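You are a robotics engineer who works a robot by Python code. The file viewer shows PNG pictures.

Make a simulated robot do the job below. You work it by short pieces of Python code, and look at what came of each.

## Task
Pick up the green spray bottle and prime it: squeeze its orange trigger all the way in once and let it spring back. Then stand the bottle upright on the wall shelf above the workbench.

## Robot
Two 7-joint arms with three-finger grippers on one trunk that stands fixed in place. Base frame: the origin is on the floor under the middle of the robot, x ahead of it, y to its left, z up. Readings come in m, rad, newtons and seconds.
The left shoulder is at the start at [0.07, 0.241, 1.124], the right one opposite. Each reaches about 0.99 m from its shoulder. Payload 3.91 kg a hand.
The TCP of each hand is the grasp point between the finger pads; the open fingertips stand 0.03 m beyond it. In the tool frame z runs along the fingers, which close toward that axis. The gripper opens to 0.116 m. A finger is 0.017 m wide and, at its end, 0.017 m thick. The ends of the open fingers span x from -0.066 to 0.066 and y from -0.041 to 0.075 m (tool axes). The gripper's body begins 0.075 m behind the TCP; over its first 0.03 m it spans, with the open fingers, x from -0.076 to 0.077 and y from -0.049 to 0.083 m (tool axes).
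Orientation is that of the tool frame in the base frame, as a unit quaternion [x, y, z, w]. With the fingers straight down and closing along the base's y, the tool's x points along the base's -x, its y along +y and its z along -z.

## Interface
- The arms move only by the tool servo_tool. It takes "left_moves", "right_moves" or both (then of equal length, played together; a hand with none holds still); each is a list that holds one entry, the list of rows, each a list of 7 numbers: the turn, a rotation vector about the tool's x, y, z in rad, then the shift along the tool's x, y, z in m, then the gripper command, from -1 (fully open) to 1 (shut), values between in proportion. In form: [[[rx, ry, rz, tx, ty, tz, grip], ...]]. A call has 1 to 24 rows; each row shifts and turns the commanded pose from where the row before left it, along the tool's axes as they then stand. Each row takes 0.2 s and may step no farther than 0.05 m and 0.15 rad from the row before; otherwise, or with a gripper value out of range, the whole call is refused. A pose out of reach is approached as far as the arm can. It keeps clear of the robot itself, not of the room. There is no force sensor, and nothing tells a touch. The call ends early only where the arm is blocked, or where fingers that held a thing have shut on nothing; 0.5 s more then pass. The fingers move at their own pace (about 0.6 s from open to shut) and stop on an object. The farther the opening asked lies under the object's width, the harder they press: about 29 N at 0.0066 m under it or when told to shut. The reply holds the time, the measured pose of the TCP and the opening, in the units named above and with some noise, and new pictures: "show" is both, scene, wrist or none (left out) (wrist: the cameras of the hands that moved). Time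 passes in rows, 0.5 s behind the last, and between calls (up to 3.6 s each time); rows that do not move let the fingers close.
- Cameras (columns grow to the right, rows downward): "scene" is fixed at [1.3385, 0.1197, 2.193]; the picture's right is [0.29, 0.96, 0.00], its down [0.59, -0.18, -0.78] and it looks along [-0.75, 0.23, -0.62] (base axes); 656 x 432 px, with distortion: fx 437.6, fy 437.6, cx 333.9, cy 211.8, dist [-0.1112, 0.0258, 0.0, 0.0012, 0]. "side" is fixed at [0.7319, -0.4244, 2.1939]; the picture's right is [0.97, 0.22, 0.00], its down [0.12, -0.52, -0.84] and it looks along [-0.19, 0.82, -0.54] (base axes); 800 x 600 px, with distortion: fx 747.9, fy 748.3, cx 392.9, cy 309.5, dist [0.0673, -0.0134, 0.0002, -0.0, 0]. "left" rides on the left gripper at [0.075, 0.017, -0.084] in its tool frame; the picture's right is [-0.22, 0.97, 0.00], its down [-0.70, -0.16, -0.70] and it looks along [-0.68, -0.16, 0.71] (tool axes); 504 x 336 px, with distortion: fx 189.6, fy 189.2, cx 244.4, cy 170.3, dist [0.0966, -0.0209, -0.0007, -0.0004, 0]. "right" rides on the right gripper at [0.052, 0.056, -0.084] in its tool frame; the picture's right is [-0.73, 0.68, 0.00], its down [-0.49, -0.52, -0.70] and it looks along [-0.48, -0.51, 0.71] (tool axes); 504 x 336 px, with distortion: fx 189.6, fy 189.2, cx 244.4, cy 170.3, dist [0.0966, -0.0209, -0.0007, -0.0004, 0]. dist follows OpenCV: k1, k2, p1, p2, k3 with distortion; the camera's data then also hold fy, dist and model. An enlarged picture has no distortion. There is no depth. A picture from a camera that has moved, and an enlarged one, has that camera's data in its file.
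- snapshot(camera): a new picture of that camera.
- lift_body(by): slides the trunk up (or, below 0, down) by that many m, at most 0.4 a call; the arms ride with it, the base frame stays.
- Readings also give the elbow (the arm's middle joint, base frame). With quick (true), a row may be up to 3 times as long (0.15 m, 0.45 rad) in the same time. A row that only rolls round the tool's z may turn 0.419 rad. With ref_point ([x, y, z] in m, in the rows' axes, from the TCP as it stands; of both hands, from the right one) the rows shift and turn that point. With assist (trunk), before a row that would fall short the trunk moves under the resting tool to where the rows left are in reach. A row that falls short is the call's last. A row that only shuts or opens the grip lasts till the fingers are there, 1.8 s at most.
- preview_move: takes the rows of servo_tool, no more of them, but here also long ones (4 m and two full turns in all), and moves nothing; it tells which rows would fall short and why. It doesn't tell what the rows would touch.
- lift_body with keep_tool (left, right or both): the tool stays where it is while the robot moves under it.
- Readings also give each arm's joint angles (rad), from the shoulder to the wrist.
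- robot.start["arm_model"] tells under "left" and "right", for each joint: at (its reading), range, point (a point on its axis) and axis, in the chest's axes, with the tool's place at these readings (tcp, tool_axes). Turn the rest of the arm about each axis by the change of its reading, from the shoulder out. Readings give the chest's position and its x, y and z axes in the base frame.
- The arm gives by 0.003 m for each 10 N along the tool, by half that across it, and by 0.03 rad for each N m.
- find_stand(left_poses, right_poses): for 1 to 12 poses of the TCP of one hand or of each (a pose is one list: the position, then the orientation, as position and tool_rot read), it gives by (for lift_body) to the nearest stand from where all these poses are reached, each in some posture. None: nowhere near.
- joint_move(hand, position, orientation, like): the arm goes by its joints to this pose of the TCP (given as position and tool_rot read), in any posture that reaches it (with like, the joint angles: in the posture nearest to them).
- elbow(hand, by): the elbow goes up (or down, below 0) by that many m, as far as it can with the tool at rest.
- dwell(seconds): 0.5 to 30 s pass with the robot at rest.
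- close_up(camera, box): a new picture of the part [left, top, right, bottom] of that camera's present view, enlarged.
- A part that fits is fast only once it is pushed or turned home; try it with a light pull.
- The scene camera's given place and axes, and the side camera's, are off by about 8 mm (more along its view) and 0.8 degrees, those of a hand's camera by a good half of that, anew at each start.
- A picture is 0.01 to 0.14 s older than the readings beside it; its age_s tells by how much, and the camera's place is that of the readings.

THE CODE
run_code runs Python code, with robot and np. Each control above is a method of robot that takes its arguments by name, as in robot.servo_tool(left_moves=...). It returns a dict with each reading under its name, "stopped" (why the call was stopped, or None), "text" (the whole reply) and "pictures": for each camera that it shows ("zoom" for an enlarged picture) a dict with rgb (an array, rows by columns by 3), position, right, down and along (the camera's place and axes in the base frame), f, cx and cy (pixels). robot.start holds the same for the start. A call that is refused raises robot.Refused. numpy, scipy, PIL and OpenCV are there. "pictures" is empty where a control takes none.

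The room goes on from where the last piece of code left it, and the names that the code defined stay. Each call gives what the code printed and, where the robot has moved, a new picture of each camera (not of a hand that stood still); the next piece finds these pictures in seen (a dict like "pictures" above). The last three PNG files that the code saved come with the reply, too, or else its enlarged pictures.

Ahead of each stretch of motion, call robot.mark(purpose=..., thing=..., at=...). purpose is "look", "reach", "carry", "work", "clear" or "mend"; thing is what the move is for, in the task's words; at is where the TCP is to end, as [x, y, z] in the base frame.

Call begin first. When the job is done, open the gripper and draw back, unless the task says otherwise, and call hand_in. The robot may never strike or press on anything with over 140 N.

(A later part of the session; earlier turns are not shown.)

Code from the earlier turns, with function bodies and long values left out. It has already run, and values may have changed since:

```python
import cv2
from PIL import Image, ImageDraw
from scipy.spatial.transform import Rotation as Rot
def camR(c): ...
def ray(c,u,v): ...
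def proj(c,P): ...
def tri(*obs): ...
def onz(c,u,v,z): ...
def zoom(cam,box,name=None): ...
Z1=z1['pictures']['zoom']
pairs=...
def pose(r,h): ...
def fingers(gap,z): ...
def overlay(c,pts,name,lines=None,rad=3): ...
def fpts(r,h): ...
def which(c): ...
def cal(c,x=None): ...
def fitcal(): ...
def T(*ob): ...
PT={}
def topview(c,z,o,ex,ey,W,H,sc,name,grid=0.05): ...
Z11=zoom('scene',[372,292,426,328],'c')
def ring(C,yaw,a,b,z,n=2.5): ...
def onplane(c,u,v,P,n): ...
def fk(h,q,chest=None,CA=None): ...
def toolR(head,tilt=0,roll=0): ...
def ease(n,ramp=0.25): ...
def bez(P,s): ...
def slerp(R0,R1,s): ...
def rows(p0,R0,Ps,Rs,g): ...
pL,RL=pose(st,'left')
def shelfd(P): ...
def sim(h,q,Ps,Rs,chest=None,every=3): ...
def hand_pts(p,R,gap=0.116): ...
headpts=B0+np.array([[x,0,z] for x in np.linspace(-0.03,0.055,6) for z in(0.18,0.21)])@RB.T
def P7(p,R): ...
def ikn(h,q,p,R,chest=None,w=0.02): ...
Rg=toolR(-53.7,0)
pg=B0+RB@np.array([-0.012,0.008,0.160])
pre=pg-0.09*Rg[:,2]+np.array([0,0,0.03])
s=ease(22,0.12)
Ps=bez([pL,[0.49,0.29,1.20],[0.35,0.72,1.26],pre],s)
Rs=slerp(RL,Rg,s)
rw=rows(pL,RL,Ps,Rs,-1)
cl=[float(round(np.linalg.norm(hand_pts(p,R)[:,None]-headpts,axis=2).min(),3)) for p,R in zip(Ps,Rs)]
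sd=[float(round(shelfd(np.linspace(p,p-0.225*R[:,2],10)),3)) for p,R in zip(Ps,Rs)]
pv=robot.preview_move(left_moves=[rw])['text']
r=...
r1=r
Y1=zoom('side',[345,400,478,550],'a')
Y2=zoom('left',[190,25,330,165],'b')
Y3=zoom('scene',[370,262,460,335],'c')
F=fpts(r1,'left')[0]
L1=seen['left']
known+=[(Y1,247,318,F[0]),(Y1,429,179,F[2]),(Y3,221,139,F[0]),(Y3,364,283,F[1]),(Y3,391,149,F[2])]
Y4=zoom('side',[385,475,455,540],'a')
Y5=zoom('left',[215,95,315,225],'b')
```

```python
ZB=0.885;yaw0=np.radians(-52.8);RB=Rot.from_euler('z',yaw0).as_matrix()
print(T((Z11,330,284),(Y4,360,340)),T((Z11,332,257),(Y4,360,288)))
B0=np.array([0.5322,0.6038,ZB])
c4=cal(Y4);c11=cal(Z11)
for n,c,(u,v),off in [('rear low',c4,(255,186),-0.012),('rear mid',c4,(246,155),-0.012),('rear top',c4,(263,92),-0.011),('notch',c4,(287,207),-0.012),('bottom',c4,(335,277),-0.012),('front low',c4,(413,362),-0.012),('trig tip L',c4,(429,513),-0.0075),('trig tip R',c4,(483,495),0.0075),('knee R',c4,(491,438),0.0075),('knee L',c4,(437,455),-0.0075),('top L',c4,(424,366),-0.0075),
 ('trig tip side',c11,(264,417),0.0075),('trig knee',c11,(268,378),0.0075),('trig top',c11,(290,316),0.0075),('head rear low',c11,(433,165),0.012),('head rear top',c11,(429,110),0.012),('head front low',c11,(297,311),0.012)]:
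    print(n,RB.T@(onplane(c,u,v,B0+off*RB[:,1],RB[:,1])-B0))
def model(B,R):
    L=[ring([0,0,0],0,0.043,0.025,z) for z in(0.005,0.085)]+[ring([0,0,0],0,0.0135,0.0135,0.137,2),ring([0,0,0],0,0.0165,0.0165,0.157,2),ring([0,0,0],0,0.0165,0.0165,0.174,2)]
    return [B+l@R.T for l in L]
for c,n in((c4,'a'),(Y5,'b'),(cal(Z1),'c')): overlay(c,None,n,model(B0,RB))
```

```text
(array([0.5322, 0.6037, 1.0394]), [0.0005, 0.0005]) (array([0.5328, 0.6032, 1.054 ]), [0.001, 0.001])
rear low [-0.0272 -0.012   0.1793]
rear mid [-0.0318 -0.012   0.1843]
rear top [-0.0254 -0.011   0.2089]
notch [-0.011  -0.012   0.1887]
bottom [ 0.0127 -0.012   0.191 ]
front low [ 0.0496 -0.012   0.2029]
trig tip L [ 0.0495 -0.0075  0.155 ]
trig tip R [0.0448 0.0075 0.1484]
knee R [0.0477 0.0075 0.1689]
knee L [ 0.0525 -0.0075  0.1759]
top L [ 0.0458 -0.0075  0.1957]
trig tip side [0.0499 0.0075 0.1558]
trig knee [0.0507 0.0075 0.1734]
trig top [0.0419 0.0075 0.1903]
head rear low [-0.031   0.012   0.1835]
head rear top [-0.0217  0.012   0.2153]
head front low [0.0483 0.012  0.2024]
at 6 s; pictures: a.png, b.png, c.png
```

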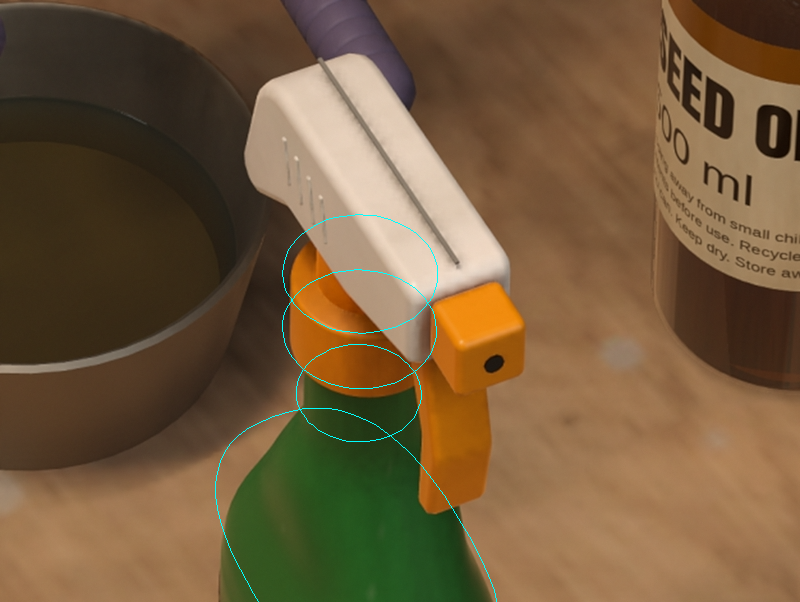

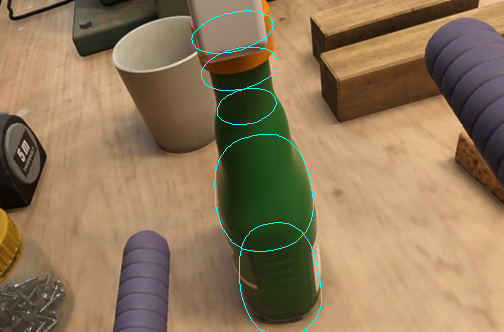

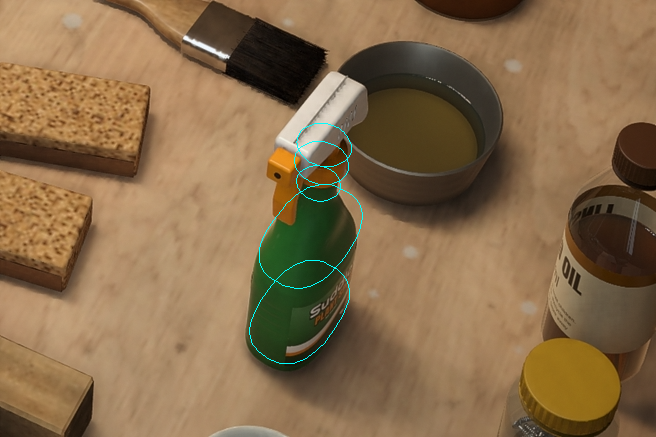

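```python
pL,RL=pose(r1,'left')
pc=L1['position']-RL@np.array([0.075,0.017,-0.084]);print(pL,pc)
pL=(pL+pc)/2
Rg=toolR(-52.8,0);pg=B0+RB@np.array([-0.010,0.006,0.165])
s=ease(7,0.3);Ps=bez([pL,pg-0.05*Rg[:,2],pg],s);Rs=slerp(RL,Rg,s)
rw=rows(pL,RL,Ps,Rs,np.linspace(-1,-0.55,7))
rw+=[[0,0,0,0,0,0,0.1],[0,0,0,0,0,0,1]]
pv=robot.preview_move(left_moves=[rw])['text'];print(pv)
if pv.startswith('every'):
    robot.mark(purpose='reach',thing='green spray bottle',at=pg.tolist())
    r=robot.servo_tool(left_moves=[rw]);print(r['text']);print(pg);r2=r
    X1=zoom('side',[345,450,478,590],'a');X2=zoom('scene',[360,275,450,360],'b')
```

```text
[0.4789 0.6915 1.0762] [0.4793 0.6911 1.0766]
rows 7 max turn 0.003 step 0.018
every row is in reach
t: 9.3
left_position: [0.5305, 0.6154, 1.0509]
left_tool_rot: [0.628, -0.317, 0.638, 0.313]
left_finger_gap: 0.0443
left_joint angles: [2.574, 0.908, -0.682, 1.306, 1.943, -2.203, 1.585]
left_elbow: [0.2023, 0.5456, 1.2891]
right_position: [0.6144, -0.2389, 1.2824]
right_tool_rot: [0.0, 1.0, 0.0, 0.0]
right_finger_gap: 0.1161
right_joint angles: [2.794, 0.157, 0.22, 1.21, 0.429, -1.977, 0.798]
right_elbow: [0.2248, -0.2888, 1.4577]
left joints allow a turn about the tool's z of: [5.061, -1.396]
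trunk travel left (down, up): [-0.661, 0.179]
chest position: [0.0043, 0.0005, 1.1247]
chest axes: [[1.0, 0.0, -0.0033], [0.0, 1.0, -0.0017], [0.0033, 0.0017, 1.0]]
[0.5309 0.6154 1.05  ]
at 9 s; pictures: scene, left, side, a.png, b.png
```

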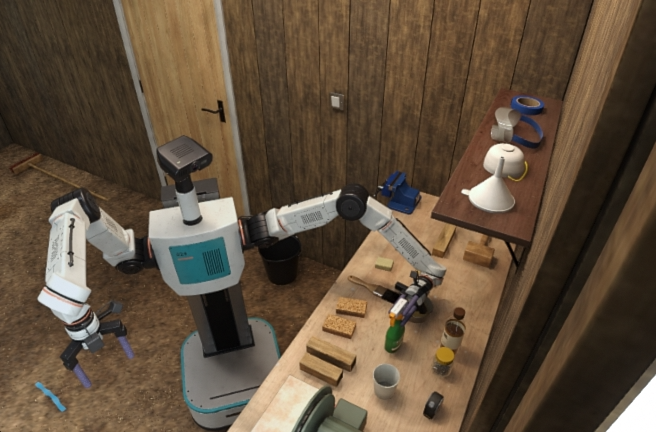

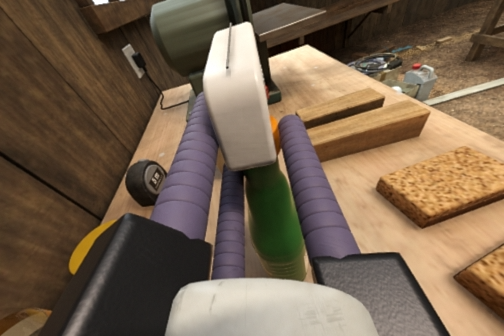

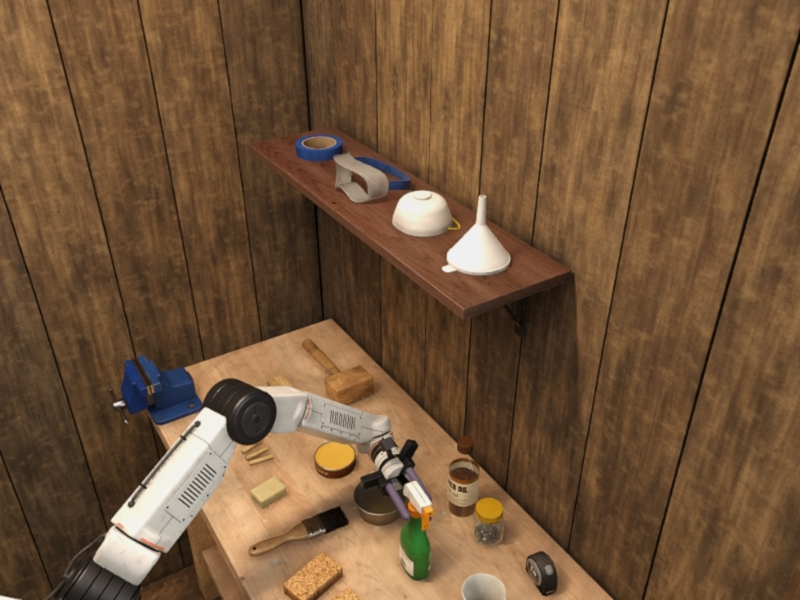

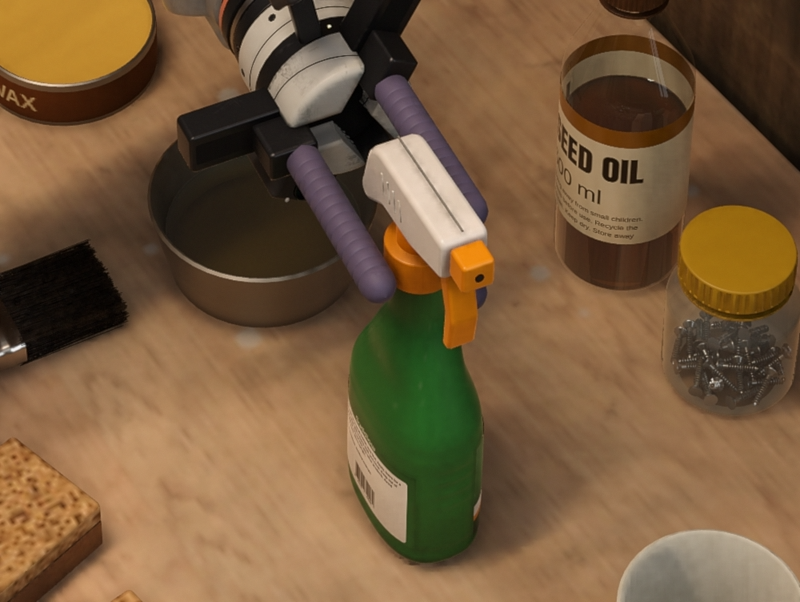

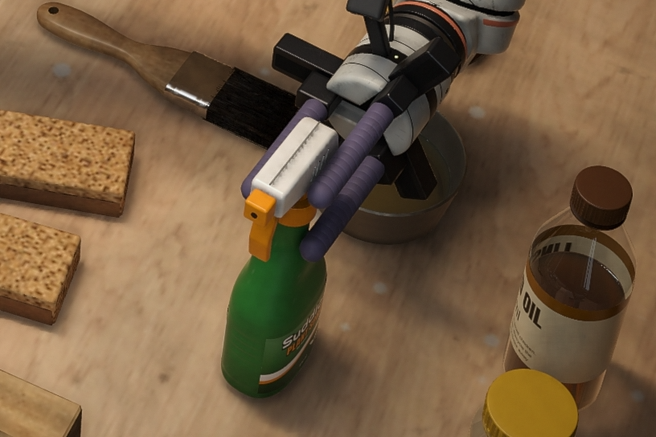

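```python
L2=seen['left']
robot.mark(purpose='carry',thing='green spray bottle',at=(pg+[0,0,0.16]).tolist())
r=robot.lift_body(by=0.16);print(r['text']);r3=r
X3=zoom('side',[335,385,495,545],'a');X4=zoom('scene',[360,245,460,335],'b')
```

```text
t: 11.8
left_position: [0.5311, 0.6154, 1.2085]
left_tool_rot: [0.63, -0.316, 0.635, 0.315]
left_finger_gap: 0.044
left_joint angles: [2.578, 0.904, -0.688, 1.312, 1.939, -2.201, 1.587]
left_elbow: [0.2037, 0.5445, 1.4516]
right_position: [0.6149, -0.2393, 1.441]
right_tool_rot: [0.0, 1.0, 0.0, -0.001]
right_finger_gap: 0.1161
right_joint angles: [2.798, 0.159, 0.22, 1.215, 0.428, -1.972, 0.794]
right_elbow: [0.2223, -0.2919, 1.6183]
trunk travel left (down, up): [-0.821, 0.019]
chest position: [0.0053, 0.0033, 1.2835]
chest axes: [[1.0, 0.0, -0.004], [0.0, 1.0, -0.0025], [0.004, 0.0025, 1.0]]
at 12 s; pictures: scene, right, left, side, a.png, b.png
```

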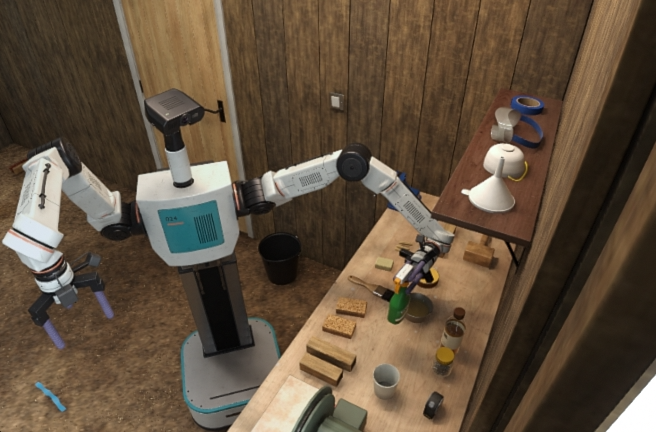

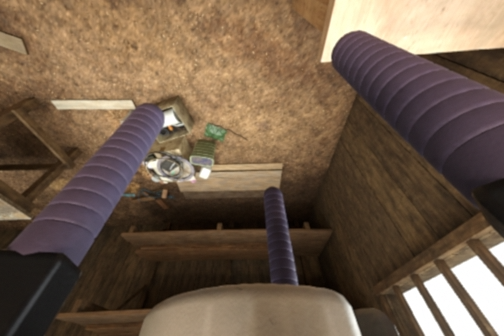

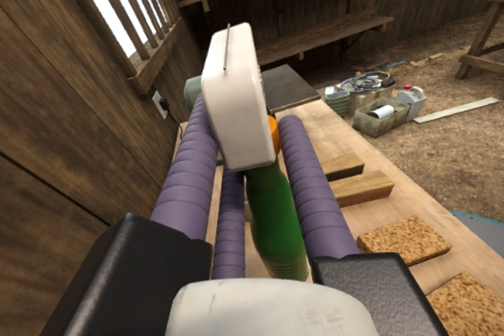

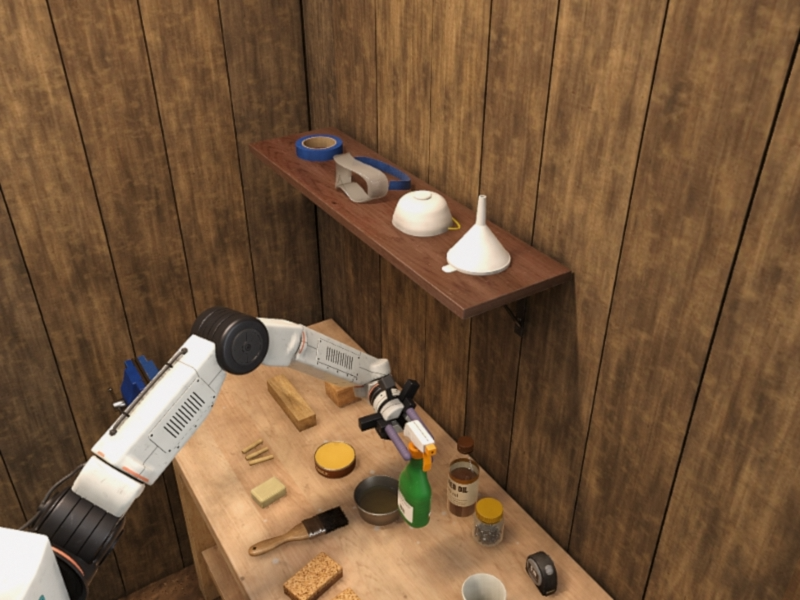

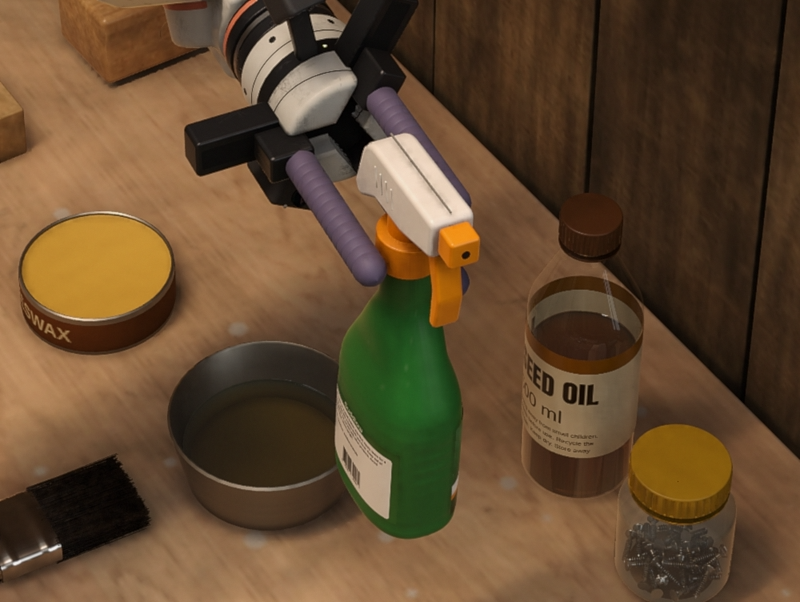

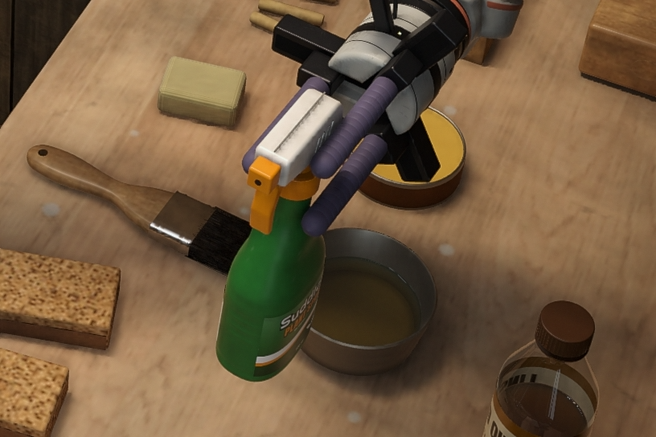

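```python
L3=seen['left'];R3=seen['right']
CO={'left':np.array([0.075,0.017,-0.084]),'right':np.array([0.052,0.056,-0.084])}
def pose2(r,h,c):
    p,R=pose(r,h);return (p+c['position']-R@CO[h])/2,R
pL,RL=pose2(r3,'left',L3);pR,RR=pose2(r3,'right',R3)
for n,ob in {'nozzle':((X3,466,255),(X4,259,182)),'seam f':((X3,451,210),(X4,272,148)),'seam b':((X3,391,133),(X4,326,94)),'tip':((X3,447,322),(X4,261,229)),'fingerA':((X3,371,270),(X4,253,162))}.items():
    P,e=T(*ob);print(n,RL.T@(P-pL),e)
ch=np.array(r3['chest position'])
def plan(pp,hd,tilt,n=16,show=True):
    Rp=toolR(hd,0);s=ease(n,0.2)
    PsL=bez([pL,pL+[-0.01,-0.13,0.10],pp],s);RsL=slerp(RL,Rp,s)
    Rr=toolR(hd+90,tilt,-60);xb=Rp[:,2];yb=-Rp[:,1]
    pr=pp+0.110*xb-0.012*yb+[0,0,-0.006]
    PsR=bez([pR,pr-0.12*yb+0.02*xb,pr],s);RsR=slerp(RR,Rr,s)
    a=rows(pL,RL,PsL,RsL,1);b=rows(pR,RR,PsR,RsR,np.clip(np.linspace(-0.8,2,n),-1,1))
    if show:
        sim('left',r3['left_joint angles'],PsL,RsL,ch,5);sim('right',r3['right_joint angles'],PsR,RsR,ch,3)
    print(robot.preview_move(left_moves=[a],right_moves=[b])['text']);print(Rr[:,1]@xb)
    return a,b,Rp,pr,Rr
for pp,hd in (([0.62,0.25,1.36],-45),([0.60,0.32,1.38],-45),([0.62,0.30,1.40],-35)):
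    plan(np.array(pp),hd,8)
```

```text
nozzle [0.0427 0.0039 0.0722] [0.0002, 0.0002]
seam f [0.0592 0.0048 0.0577] [0.0001, 0.0001]
seam b [ 0.0513  0.0037 -0.0109] [0.0005, 0.0005]
tip [-0.0143  0.0055  0.0567] [0.0002, 0.0002]
fingerA [0.0022 0.0313 0.0244] [0.0002, 0.0002]
rows 16 max turn 0.010 step 0.031
rows 16 max turn 0.139 step 0.032
0 q [ 2.59  0.9  -0.68  1.34  1.91 -2.17  1.56] tcp [0.53 0.61 1.21] elb [0.2  0.55 1.45] wr [0.39 0.79 1.21] 0.0 shelf 0.248
5 q [ 2.8   0.59 -0.75  1.77  1.95 -1.96  1.36] tcp [0.54 0.49 1.28] elb [0.19 0.47 1.55] wr [0.4  0.67 1.28] 0.0 shelf 0.241
10 q [ 2.89  0.34 -0.57  2.04  2.07 -1.68  1.2 ] tcp [0.58 0.35 1.33] elb [0.18 0.38 1.61] wr [0.43 0.52 1.33] 0.0 shelf 0.260
15 q [ 2.93  0.29 -0.3   2.11  2.15 -1.36  1.03] tcp [0.62 0.25 1.36] elb [0.18 0.36 1.62] wr [0.46 0.41 1.36] 0.0 shelf 0.289
0 q [ 2.78  0.18  0.26  1.21  0.41 -1.96  0.84] tcp [ 0.61 -0.23  1.44] elb [ 0.23 -0.3   1.61] wr [ 0.61 -0.24  1.66] 0.0 shelf 0.841
3 q [ 2.78  0.29  0.4   1.35  0.38 -1.68  1.01] tcp [ 0.62 -0.16  1.42] elb [ 0.23 -0.33  1.61] wr [ 0.6  -0.22  1.63] 0.0 shelf 0.771
6 q [ 2.76  0.39  0.54  1.57  0.28 -1.15  1.1 ] tcp [ 0.62 -0.07  1.39] elb [ 0.23 -0.36  1.6 ] wr [ 0.58 -0.19  1.57] 0.0 shelf 0.683
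9 q [ 2.68  0.43  0.67  1.76  0.18 -0.53  1.12] tcp [0.64 0.03 1.37] elb [ 0.25 -0.37  1.58] wr [ 0.55 -0.14  1.5 ] 0.0 shelf 0.598
12 q [2.46 0.38 0.87 1.83 0.11 0.14 1.04] tcp [0.66 0.12 1.36] elb [ 0.31 -0.35  1.54] wr [ 0.53 -0.05  1.42] 0.0 shelf 0.518
15 q [2.26 0.31 1.03 1.77 0.03 0.49 0.96] tcp [0.69 0.16 1.35] elb [ 0.36 -0.33  1.5 ] wr [0.53 0.01 1.39] 0.0 shelf 0.478
every row is in reach
0.5000000000000003
rows 16 max turn 0.010 step 0.026
rows 16 max turn 0.139 step 0.036
0 q [ 2.59  0.9  -0.68  1.33  1.91 -2.17  1.57] tcp [0.53 0.61 1.21] elb [0.2  0.55 1.45] wr [0.39 0.79 1.21] 0.0 shelf 0.249
5 q [ 2.79  0.63 -0.77  1.72  1.93 -1.98  1.4 ] tcp [0.54 0.51 1.28] elb [0.19 0.48 1.54] wr [0.39 0.69 1.28] 0.0 shelf 0.236
10 q [ 2.9   0.38 -0.67  1.97  2.03 -1.77  1.29] tcp [0.57 0.4  1.34] elb [0.18 0.4  1.6 ] wr [0.41 0.57 1.34] 0.0 shelf 0.237
15 q [ 2.96  0.27 -0.49  2.06  2.09 -1.53  1.22] tcp [0.6  0.32 1.38] elb [0.16 0.36 1.63] wr [0.44 0.48 1.38] 0.0 shelf 0.246
0 q [ 2.78  0.18  0.26  1.21  0.42 -1.97  0.84] tcp [ 0.61 -0.23  1.44] elb [ 0.23 -0.3   1.61] wr [ 0.61 -0.24  1.66] 0.0 shelf 0.840
3 q [ 2.79  0.27  0.42  1.35  0.39 -1.68  1.03] tcp [ 0.61 -0.14  1.42] elb [ 0.22 -0.32  1.61] wr [ 0.6  -0.21  1.64] 0.0 shelf 0.756
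6 q [ 2.78  0.35  0.58  1.57  0.29 -1.14  1.15] tcp [ 0.61 -0.04  1.41] elb [ 0.22 -0.35  1.6 ] wr [ 0.57 -0.16  1.59] 0.0 shelf 0.652
9 q [ 2.7   0.35  0.72  1.75  0.18 -0.5   1.2 ] tcp [0.62 0.07 1.39] elb [ 0.24 -0.34  1.6 ] wr [ 0.53 -0.09  1.52] 0.0 shelf 0.549
12 q [2.53 0.22 0.88 1.78 0.15 0.18 1.14] tcp [0.64 0.18 1.38] elb [ 0.3  -0.29  1.57] wr [0.51 0.01 1.44] 0.0 shelf 0.451
15 q [2.35 0.12 1.02 1.69 0.13 0.52 1.02] tcp [0.67 0.23 1.37] elb [ 0.35 -0.26  1.53] wr [0.51 0.08 1.41] 0.0 shelf 0.403
every row is in reach
0.5000000000000003
rows 16 max turn 0.023 step 0.029
rows 16 max turn 0.131 step 0.036
0 q [ 2.59  0.9  -0.68  1.34  1.91 -2.16  1.56] tcp [0.53 0.61 1.21] elb [0.2  0.55 1.45] wr [0.39 0.79 1.21] 0.0 shelf 0.249
5 q [ 2.81  0.58 -0.79  1.78  1.98 -1.94  1.35] tcp [0.54 0.51 1.29] elb [0.19 0.47 1.56] wr [0.39 0.67 1.28] 0.0 shelf 0.242
10 q [ 2.93  0.29 -0.65  2.06  2.14 -1.65  1.22] tcp [0.58 0.39 1.36] elb [0.17 0.37 1.62] wr [0.41 0.53 1.35] 0.0 shelf 0.244
15 q [ 2.97  0.07 -0.47  2.13  2.35 -1.46  1.18] tcp [0.62 0.3  1.4 ] elb [0.16 0.29 1.64] wr [0.44 0.43 1.4 ] 0.0 shelf 0.269
0 q [ 2.77  0.18  0.26  1.2   0.42 -1.97  0.84] tcp [ 0.62 -0.23  1.44] elb [ 0.23 -0.3   1.61] wr [ 0.62 -0.24  1.66] 0.0 shelf 0.840
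3 q [ 2.73  0.25  0.43  1.25  0.44 -1.77  1.03] tcp [ 0.62 -0.14  1.43] elb [ 0.24 -0.32  1.6 ] wr [ 0.62 -0.21  1.64] 0.0 shelf 0.757
6 q [ 2.68  0.32  0.6   1.39  0.37 -1.31  1.13] tcp [ 0.64 -0.04  1.42] elb [ 0.25 -0.34  1.59] wr [ 0.61 -0.17  1.6 ] 0.0 shelf 0.654
9 q [ 2.58  0.34  0.75  1.54  0.3  -0.75  1.13] tcp [0.66 0.07 1.4 ] elb [ 0.28 -0.34  1.57] wr [ 0.59 -0.11  1.53] 0.0 shelf 0.554
12 q [ 2.38  0.29  0.96  1.58  0.24 -0.14  1.02] tcp [0.68 0.17 1.4 ] elb [ 0.33 -0.32  1.53] wr [ 0.58 -0.02  1.46] 0.0 shelf 0.459
15 q [2.19 0.22 1.13 1.52 0.16 0.18 0.93] tcp [0.7  0.23 1.39] elb [ 0.38 -0.29  1.49] wr [0.58 0.04 1.43] 0.0 shelf 0.410
every row is in reach
0.5000000000000003
at 12 s; pictures: scene, side
```

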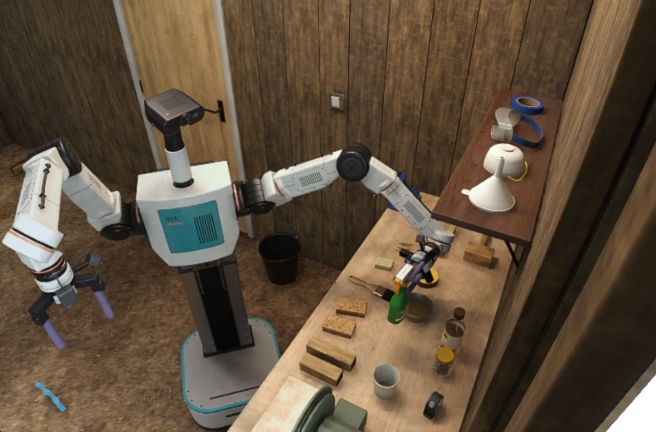

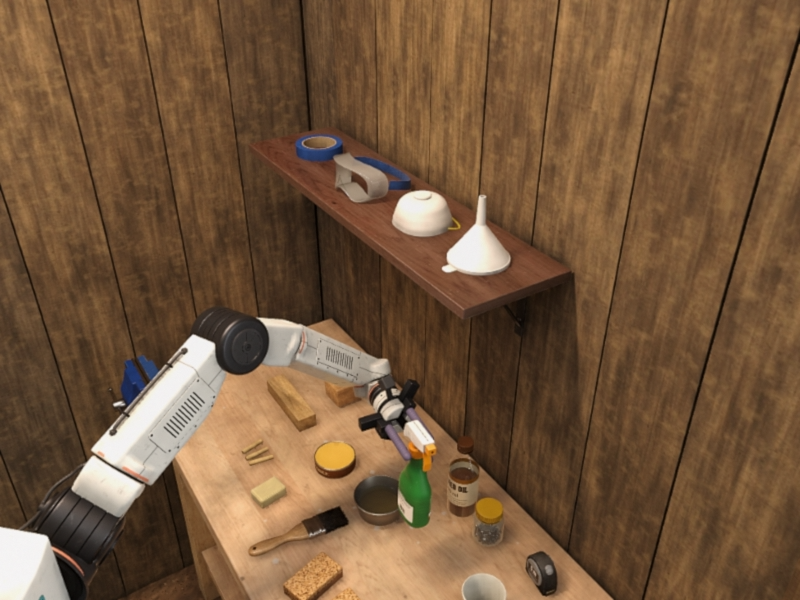

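```python
pp=np.array([0.60,0.31,1.38]);n=17
Rp=toolR(-45,0);s=ease(n,0.2)
PsL=bez([pL,pL+[-0.01,-0.13,0.10],pp],s);RsL=slerp(RL,Rp,s)
Rr=toolR(45,6,-60);xb=Rp[:,2];yb=-Rp[:,1]
pr=pp+0.102*xb-0.012*yb+[0,0,-0.005]
PsR=bez([pR,pr-0.12*yb+0.04*xb,pr],s);RsR=slerp(RR,Rr,s)
a=rows(pL,RL,PsL,RsL,1);b=rows(pR,RR,PsR,RsR,np.clip(np.linspace(-0.8,2.4,n),-1,1))
print((PsR-PsL)[-6:]@np.c_[xb,yb,[0,0,1]])
pv=robot.preview_move(left_moves=[a],right_moves=[b])['text'];print(pv)
if pv.startswith('every'):
    robot.mark(purpose='reach',thing='orange trigger of the spray bottle',at=pr.tolist())
    r=robot.servo_tool(left_moves=[a],right_moves=[b]);print(r['text']);print(pp,pr);r4=r
```

```text
rows 17 max turn 0.010 step 0.025
rows 17 max turn 0.132 step 0.034
[[ 0.2394 -0.1509  0.0383]
 [ 0.1993 -0.1136  0.0246]
 [ 0.1604 -0.0757  0.012 ]
 [ 0.1293 -0.0433  0.0026]
 [ 0.1103 -0.0219 -0.0028]
 [ 0.102  -0.012  -0.005 ]]
every row is in reach
t: 16.6
left_position: [0.6003, 0.3099, 1.3797]
left_tool_rot: [0.654, -0.27, 0.652, 0.274]
left_finger_gap: 0.044
left_joint angles: [2.89, 0.108, -0.555, 2.075, 2.29, -1.738, 1.326]
left_elbow: [0.1866, 0.3006, 1.6315]
right_position: [0.6641, 0.2269, 1.3782]
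right_tool_rot: [0.454, 0.589, 0.663, 0.088]
right_finger_gap: 0.0085
right_joint angles: [2.135, 0.244, 1.265, 1.731, 0.206, 0.658, 0.593]
right_elbow: [0.3864, -0.2985, 1.4708]
left joints allow a turn about the tool's z of: [4.712, -1.745]
right joints allow a turn about the tool's z of: [4.189, -2.618]
trunk travel left (down, up): [-0.821, 0.019]
chest position: [0.0058, 0.0008, 1.284]
chest axes: [[1.0, 0.0, -0.0041], [0.0, 1.0, -0.0014], [0.0041, 0.0014, 1.0]]
[0.6  0.31 1.38] [0.6636 0.2294 1.375 ]
at 17 s; pictures: scene, right, left, side
```

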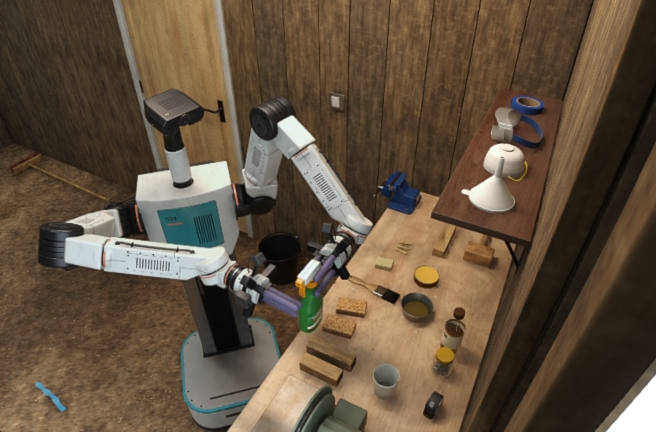

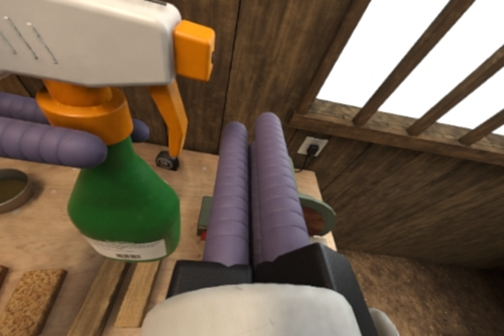

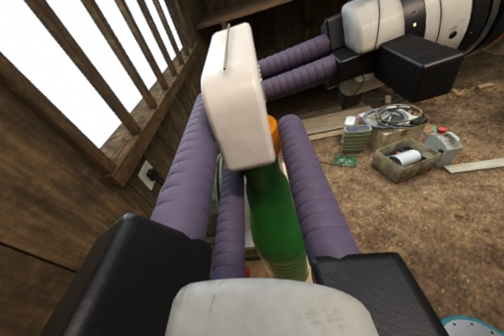

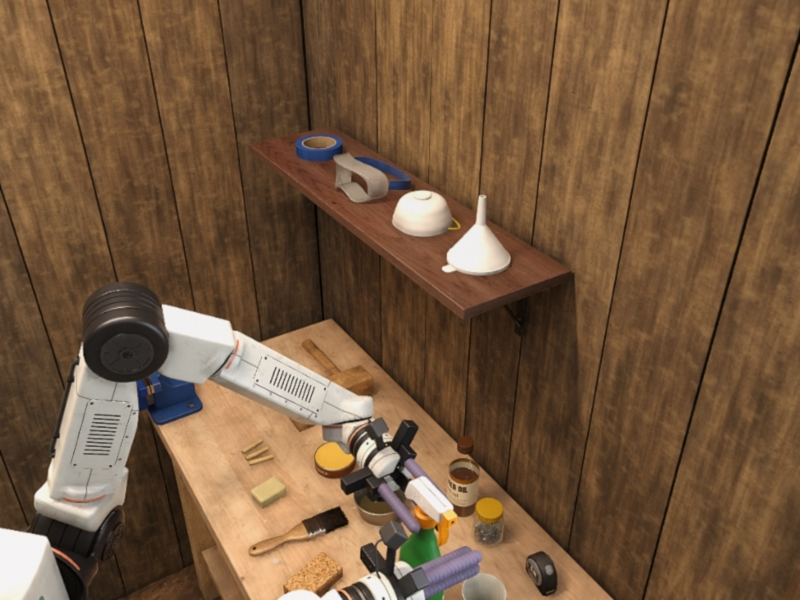

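```python
L4=seen['left'];R4=seen['right']
pL,RL=pose2(r4,'left',L4);pR,RR=pose2(r4,'right',R4)
def sideview(c,pL,RL,name,off=0.012,sc=6000):
    W,H=0.13,0.12;x0,z0=-0.02,-0.05
    ii,jj=np.meshgrid(np.arange(int(W*sc)),np.arange(int(H*sc)))
    P=pL+off*RL[:,1]+(x0+ii.reshape(-1,1)/sc)*RL[:,2]+(z0+H-jj.reshape(-1,1)/sc)*RL[:,0]
    Q=(P-c['position'])@camR(c)
    mx=(Q[:,0]/Q[:,2]*c['f']+c['cx']).reshape(ii.shape).astype('f4');my=(Q[:,1]/Q[:,2]*c['f']+c['cy']).reshape(ii.shape).astype('f4')
    im=Image.fromarray(cv2.remap(c['rgb'],mx,my,cv2.INTER_CUBIC));raw=np.array(im);d=ImageDraw.Draw(im)
    for a in np.arange(0,W,0.01):
        d.text((a*sc+2,2),'%d'%round((a+x0)*1000),fill=(0,255,255))
        for b in np.arange(0,H,0.01): d.ellipse([a*sc-1,(H-b)*sc-1,a*sc+1,(H-b)*sc+1],fill=(0,255,255))
    for b in np.arange(0,H,0.01): d.text((2,(H-b)*sc-10),'%d'%round((b+z0)*1000),fill=(0,255,255))
    im.save(name+'.png');return raw
W0=zoom('right',[20,0,300,200],'a');V0=sideview(W0,pL,RL,'b')
print('right fingers in left tool',(pR+fingers(r4['right_finger_gap'],0.006)@RR.T-pL)@RL)
W0s=zoom('scene',[275,245,345,335],'c')
```

```text
right fingers in left tool [[ 0.0092  0.006   0.1102]
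 [-0.0128  0.0082  0.1102]
 [-0.0018  0.0072  0.0911]]
at 19 s; pictures: a.png, b.png, c.png
```

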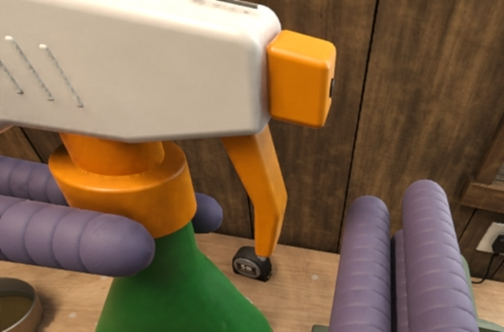

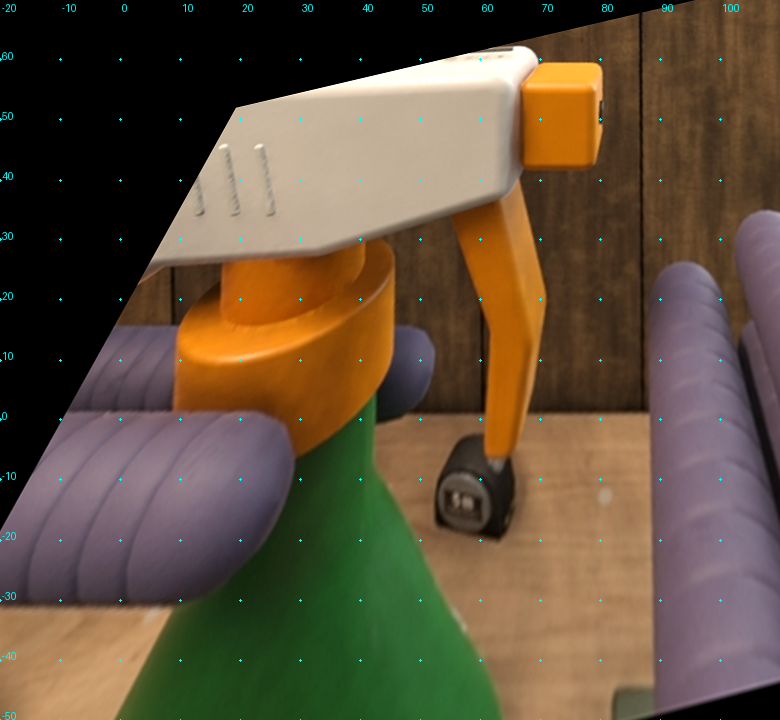

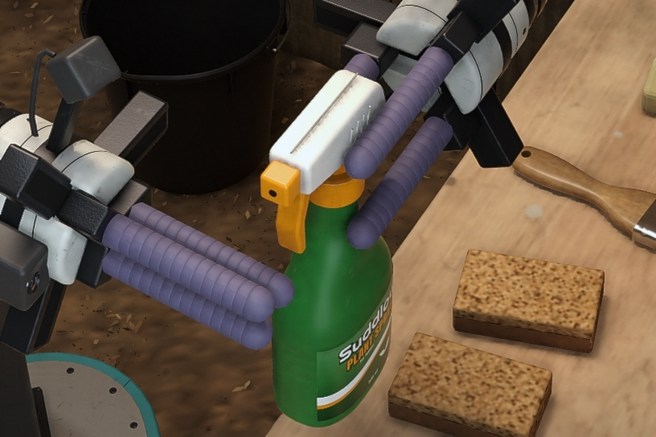

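```python
xb=RL[:,2];up=RL[:,0]
tgt=pR-0.044*xb-0.007*up
s=ease(7,0.3);Ps=bez([pR,pR-0.02*xb-0.0055*up,tgt],s)
b=rows(pR,RR,Ps,[RR]*7,1)
robot.mark(purpose='work',thing='orange trigger of the spray bottle',at=tgt.tolist())
r=robot.servo_tool(right_moves=[b]);print(r['text']);r5=r
def state(r):
    cl=robot.snapshot(camera='left')['pictures']['left'];cr=robot.snapshot(camera='right')['pictures']['right']
    a,A=pose2(r,'left',cl);b,B=pose2(r,'right',cr)
    print('lead finger in left tool',((b+fingers(r['right_finger_gap'],0.006)@B.T-a)@A)[2]);return a,A,b,B
a_,A_,b_,B_=state(r5)
W1=zoom('right',[60,0,340,200],'a');V1=sideview(W1,a_,A_,'b')
W1s=zoom('scene',[275,245,345,335],'c')
```

```text
rows 7 max turn 0.000 step 0.008
t: 21.4
left_position: [0.5994, 0.3133, 1.3811]
left_tool_rot: [0.653, -0.271, 0.652, 0.274]
left_finger_gap: 0.044
left_joint angles: [2.894, 0.112, -0.562, 2.073, 2.283, -1.744, 1.33]
left_elbow: [0.1845, 0.2995, 1.6296]
right_position: [0.636, 0.2561, 1.3706]
right_tool_rot: [0.457, 0.587, 0.663, 0.089]
right_finger_gap: 0.0084
right_joint angles: [2.143, 0.18, 1.278, 1.758, 0.18, 0.761, 0.604]
right_elbow: [0.3854, -0.2763, 1.4753]
right joints allow a turn about the tool's z of: [4.014, -2.269]
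trunk travel left (down, up): [-0.821, 0.019]
chest position: [0.0058, 0.0012, 1.284]
chest axes: [[1.0, 0.0, -0.0041], [0.0, 1.0, -0.0017], [0.0041, 0.0017, 1.0]]
lead finger in left tool [-0.0102  0.0081  0.0533]
at 23 s; pictures: scene, right, left, side, a.png, b.png, c.png
```

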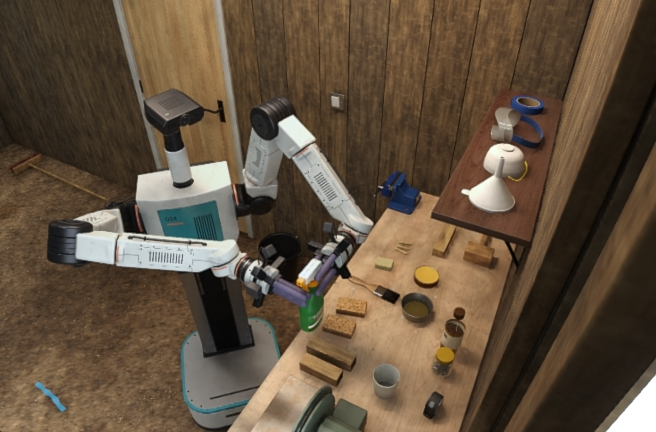

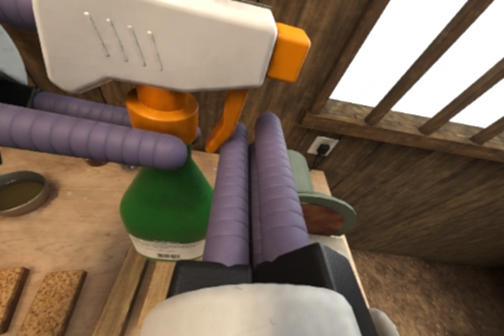

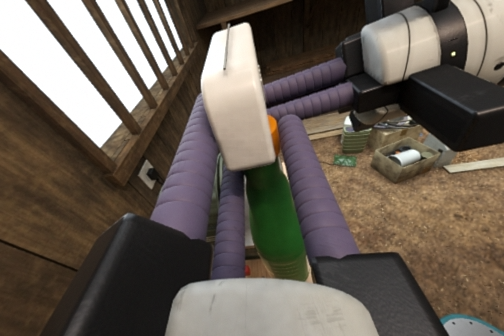

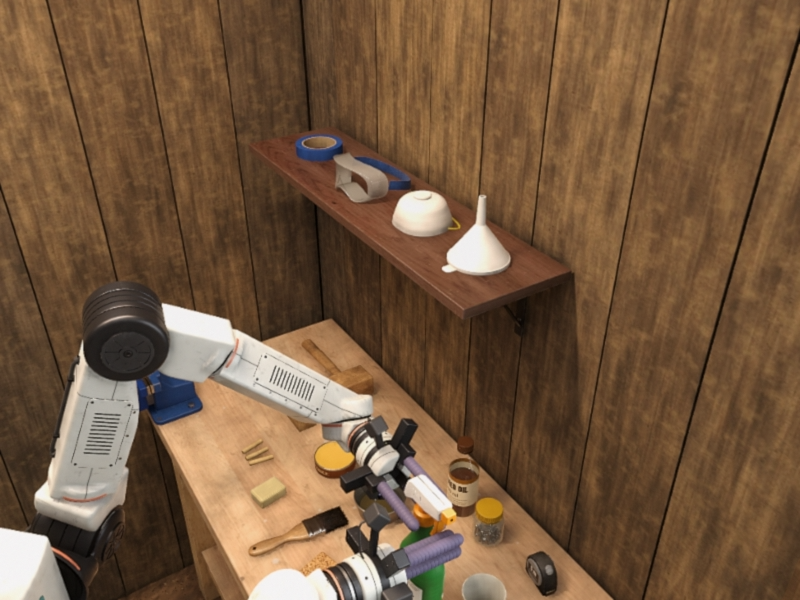

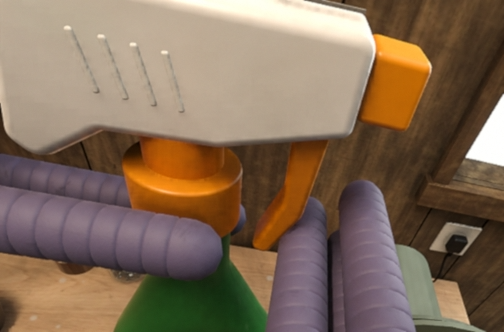

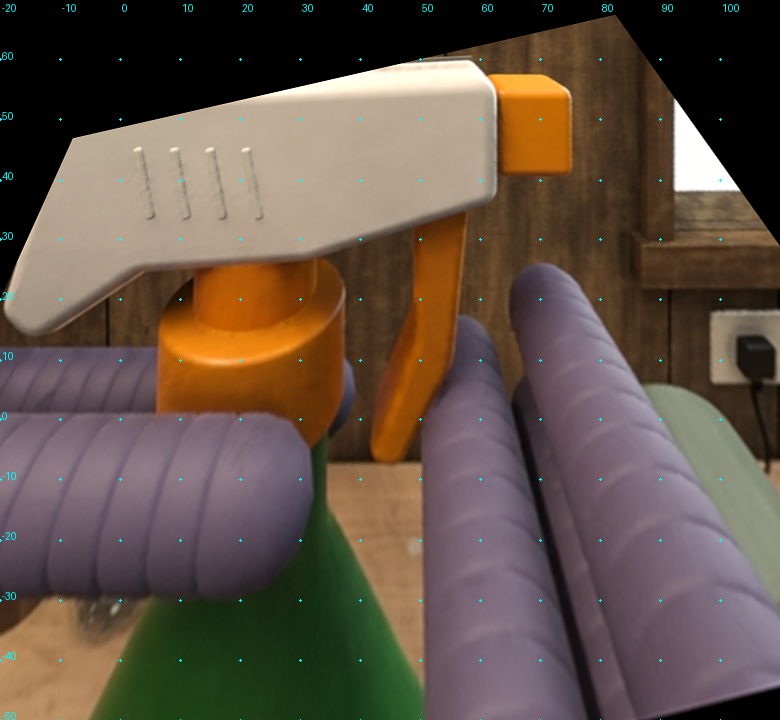

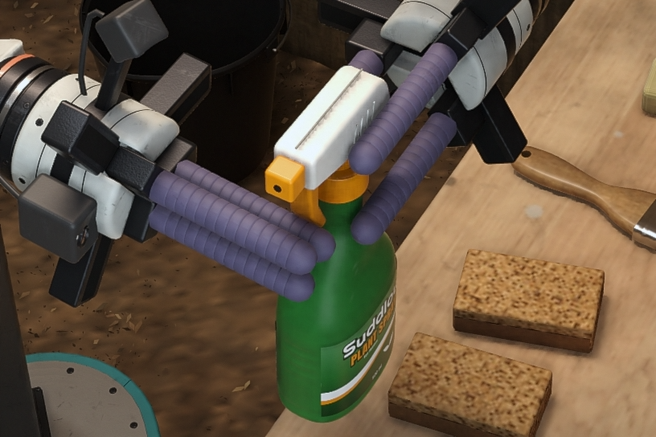

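```python
d=RR.T@(-xb)
robot.mark(purpose='work',thing='orange trigger of the spray bottle',at=(tgt-0.007*xb).tolist())
r=robot.servo_tool(right_moves=[[[0,0,0,*(d*0.004).tolist(),1],[0,0,0,*(d*0.003).tolist(),1]]]);print(r['text']);r6=r
a_,A_,b_,B_=state(r6);print('left give',(a_-pL)@RL,'right lag',(b_-(tgt-0.007*xb))@RL)
W2=zoom('right',[60,0,340,200],'a');V2=sideview(W2,a_,A_,'b')
```

```text
t: 24.1
left_position: [0.5957, 0.3161, 1.3813]
left_tool_rot: [0.653, -0.27, 0.652, 0.275]
left_finger_gap: 0.044
left_joint angles: [2.896, 0.117, -0.567, 2.073, 2.278, -1.747, 1.333]
left_elbow: [0.1836, 0.3013, 1.6325]
right_position: [0.6328, 0.2589, 1.3697]
right_tool_rot: [0.458, 0.586, 0.662, 0.092]
right_finger_gap: 0.0084
right_joint angles: [2.147, 0.171, 1.278, 1.758, 0.182, 0.775, 0.604]
right_elbow: [0.3828, -0.2745, 1.4762]
right joints allow a turn about the tool's z of: [4.014, -2.269]
trunk travel left (down, up): [-0.821, 0.019]
chest position: [0.0057, 0.0013, 1.284]
chest axes: [[1.0, 0.0, -0.004], [0.0, 1.0, -0.0018], [0.004, 0.0018, 1.0]]
lead finger in left tool [-0.0109  0.0083  0.0544]
left give [ 0.0011 -0.0011 -0.0071] right lag [-0.001   0.0003  0.0071]
at 25 s; pictures: scene, side, a.png, b.png
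```

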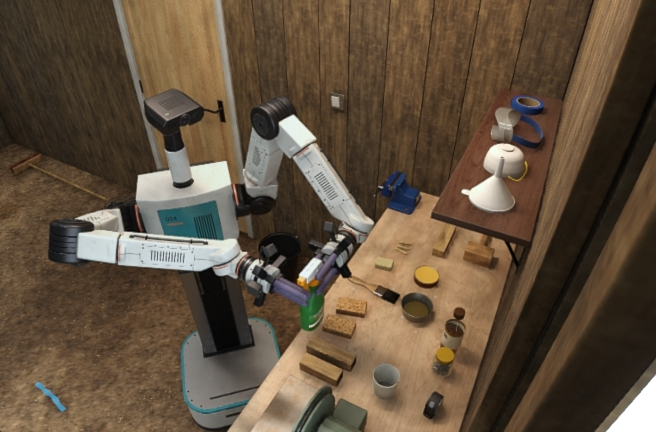

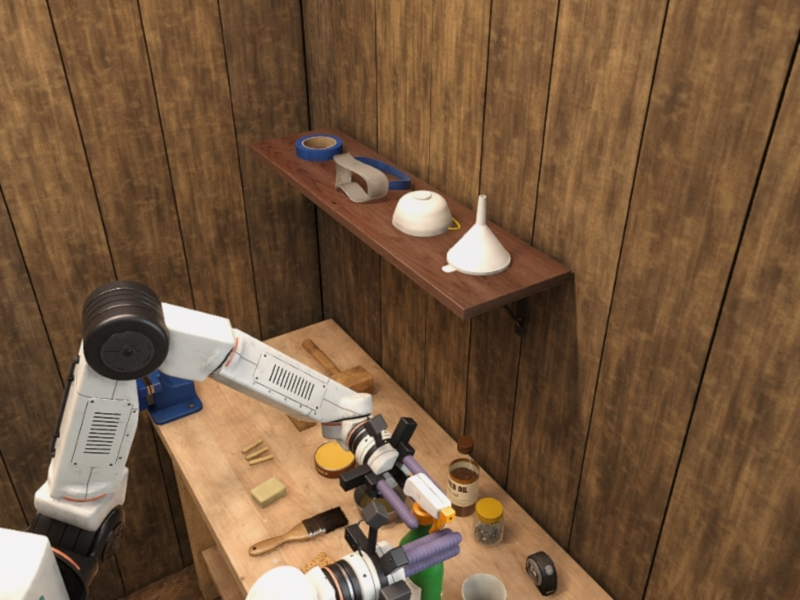

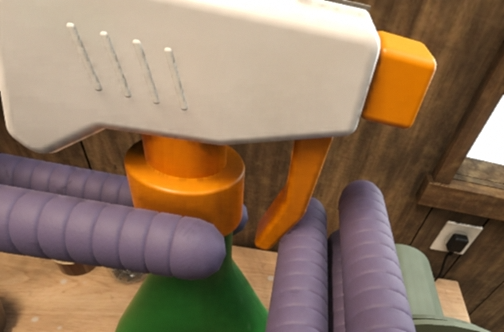

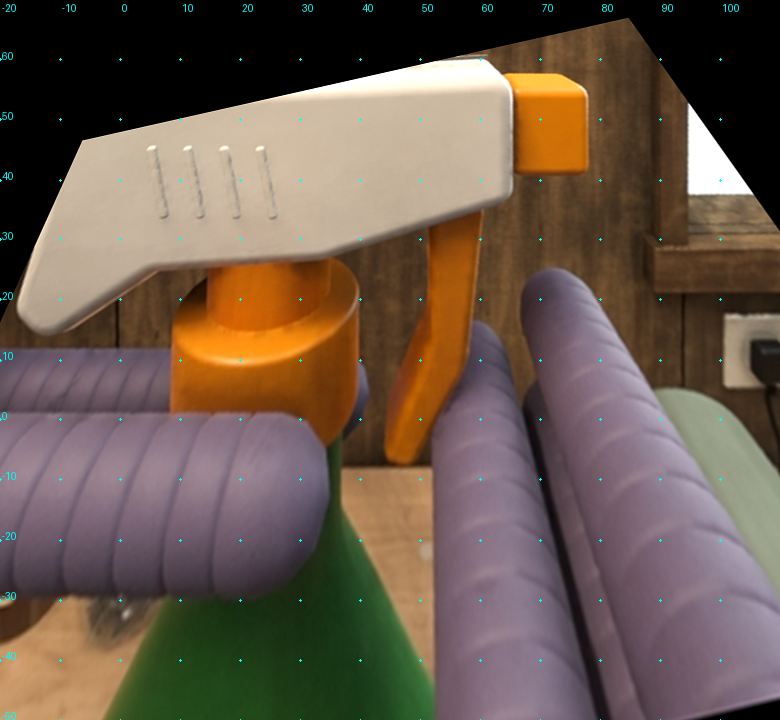

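```python
def trig(V):
    h=cv2.cvtColor(V,cv2.COLOR_RGB2HSV);m=(h[...,1]>190)&(h[...,0]>8)&(h[...,0]<25)&(h[...,2]>100)
    def run(row,x0):
        xs=np.nonzero(m[row,x0:])[0]+x0;return xs.min()/6-20,xs.max()/6-20
    return m,run
for n,V in(('rest',V0),('first',V1),('more',V2)):
    m,run=trig(V);nz=run(135,480);tp=run(445,355);kn=run(330,400);print(n,'nozzle',np.round(nz,1),'knee',np.round(np.array(kn)-nz[0],1),'tip',np.round(np.array(tp)-nz[0],1))
_=zoom('side',[330,440,510,600],'a');_=zoom('scene',[215,225,365,340],'b')
```

```text
rest nozzle [67.2 79.3] knee [-5.7  2.5] tip [-6.3 -1.3]
first nozzle [63.5 74.8] knee [-16.3  -8. ] tip [-21.7 -16. ]
more nozzle [66.2 77.7] knee [-17.   -8.3] tip [-22.  -16.2]
at 27 s; pictures: a.png, b.png
```

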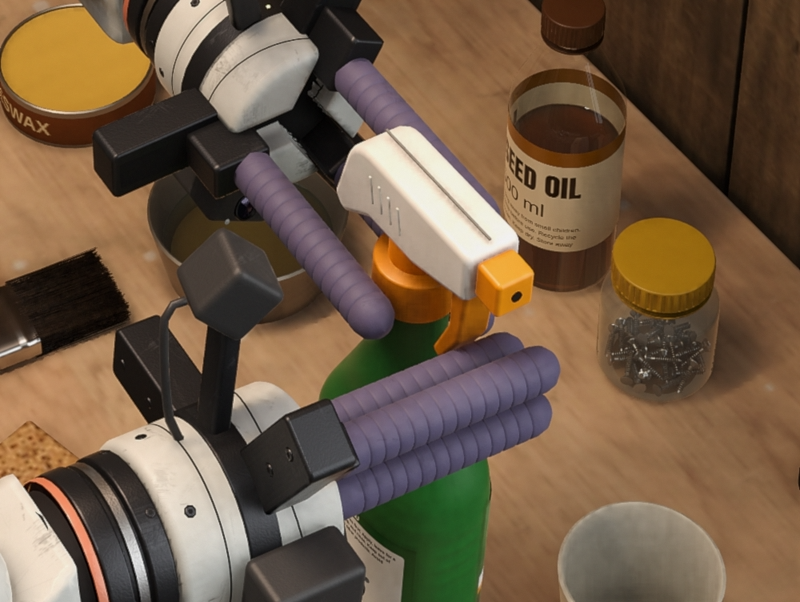

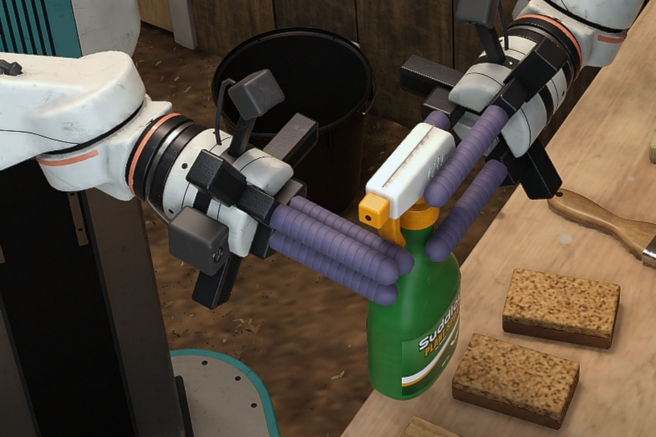

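```python
pc=tgt-0.007*xb
end=pc+0.09*xb-0.11*yb
s=ease(9,0.4);Ps=bez([pc,pc+0.06*xb,pc+0.085*xb,end],s)
print((Ps-pc)@np.c_[xb,yb])
b=rows(pc,RR,Ps,[RR]*9,[1,1,1,1,1,0.6,0,-0.6,-1])
pv=robot.preview_move(right_moves=[b])['text'];print(pv)
if pv.startswith('every'):
    robot.mark(purpose='clear',thing='orange trigger of the spray bottle',at=end.tolist())
    r=robot.servo_tool(right_moves=[b]);print(r['text']);r7=r
    a_,A_,b_,B_=state(r7)
    W3=zoom('right',[40,0,280,160],'a');X5=zoom('side',[340,450,500,600],'b');X6=zoom('scene',[275,245,345,340],'c')
```

```text
[[ 0.0067 -0.    ]
 [ 0.0211 -0.0003]
 [ 0.0431 -0.0027]
 [ 0.0673 -0.0157]
 [ 0.0805 -0.0401]
 [ 0.0865 -0.0673]
 [ 0.089  -0.0893]
 [ 0.0901 -0.1037]
 [ 0.0904 -0.1104]]
rows 9 max turn 0.000 step 0.028
every row is in reach
t: 31.9
left_position: [0.6008, 0.3107, 1.3795]
left_tool_rot: [0.653, -0.271, 0.652, 0.274]
left_finger_gap: 0.044
left_joint angles: [2.89, 0.11, -0.555, 2.073, 2.288, -1.738, 1.326]
left_elbow: [0.1875, 0.2982, 1.6343]
right_position: [0.6137, 0.1225, 1.3696]
right_tool_rot: [0.453, 0.59, 0.663, 0.089]
right_finger_gap: 0.116
right_joint angles: [2.187, 0.548, 1.236, 2.072, 0.14, 0.698, 0.59]
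right_elbow: [0.3468, -0.4081, 1.4651]
right joints allow a turn about the tool's z of: [4.014, -5.236]
trunk travel left (down, up): [-0.821, 0.019]
chest position: [0.0039, 0.0014, 1.2842]
chest axes: [[1.0, 0.0, -0.0039], [0.0, 1.0, -0.0009], [0.0039, 0.0009, 1.0]]
lead finger in left tool [-0.0114  0.1184  0.0755]
at 32 s; pictures: scene, right, left, side, a.png, b.png, c.png
```

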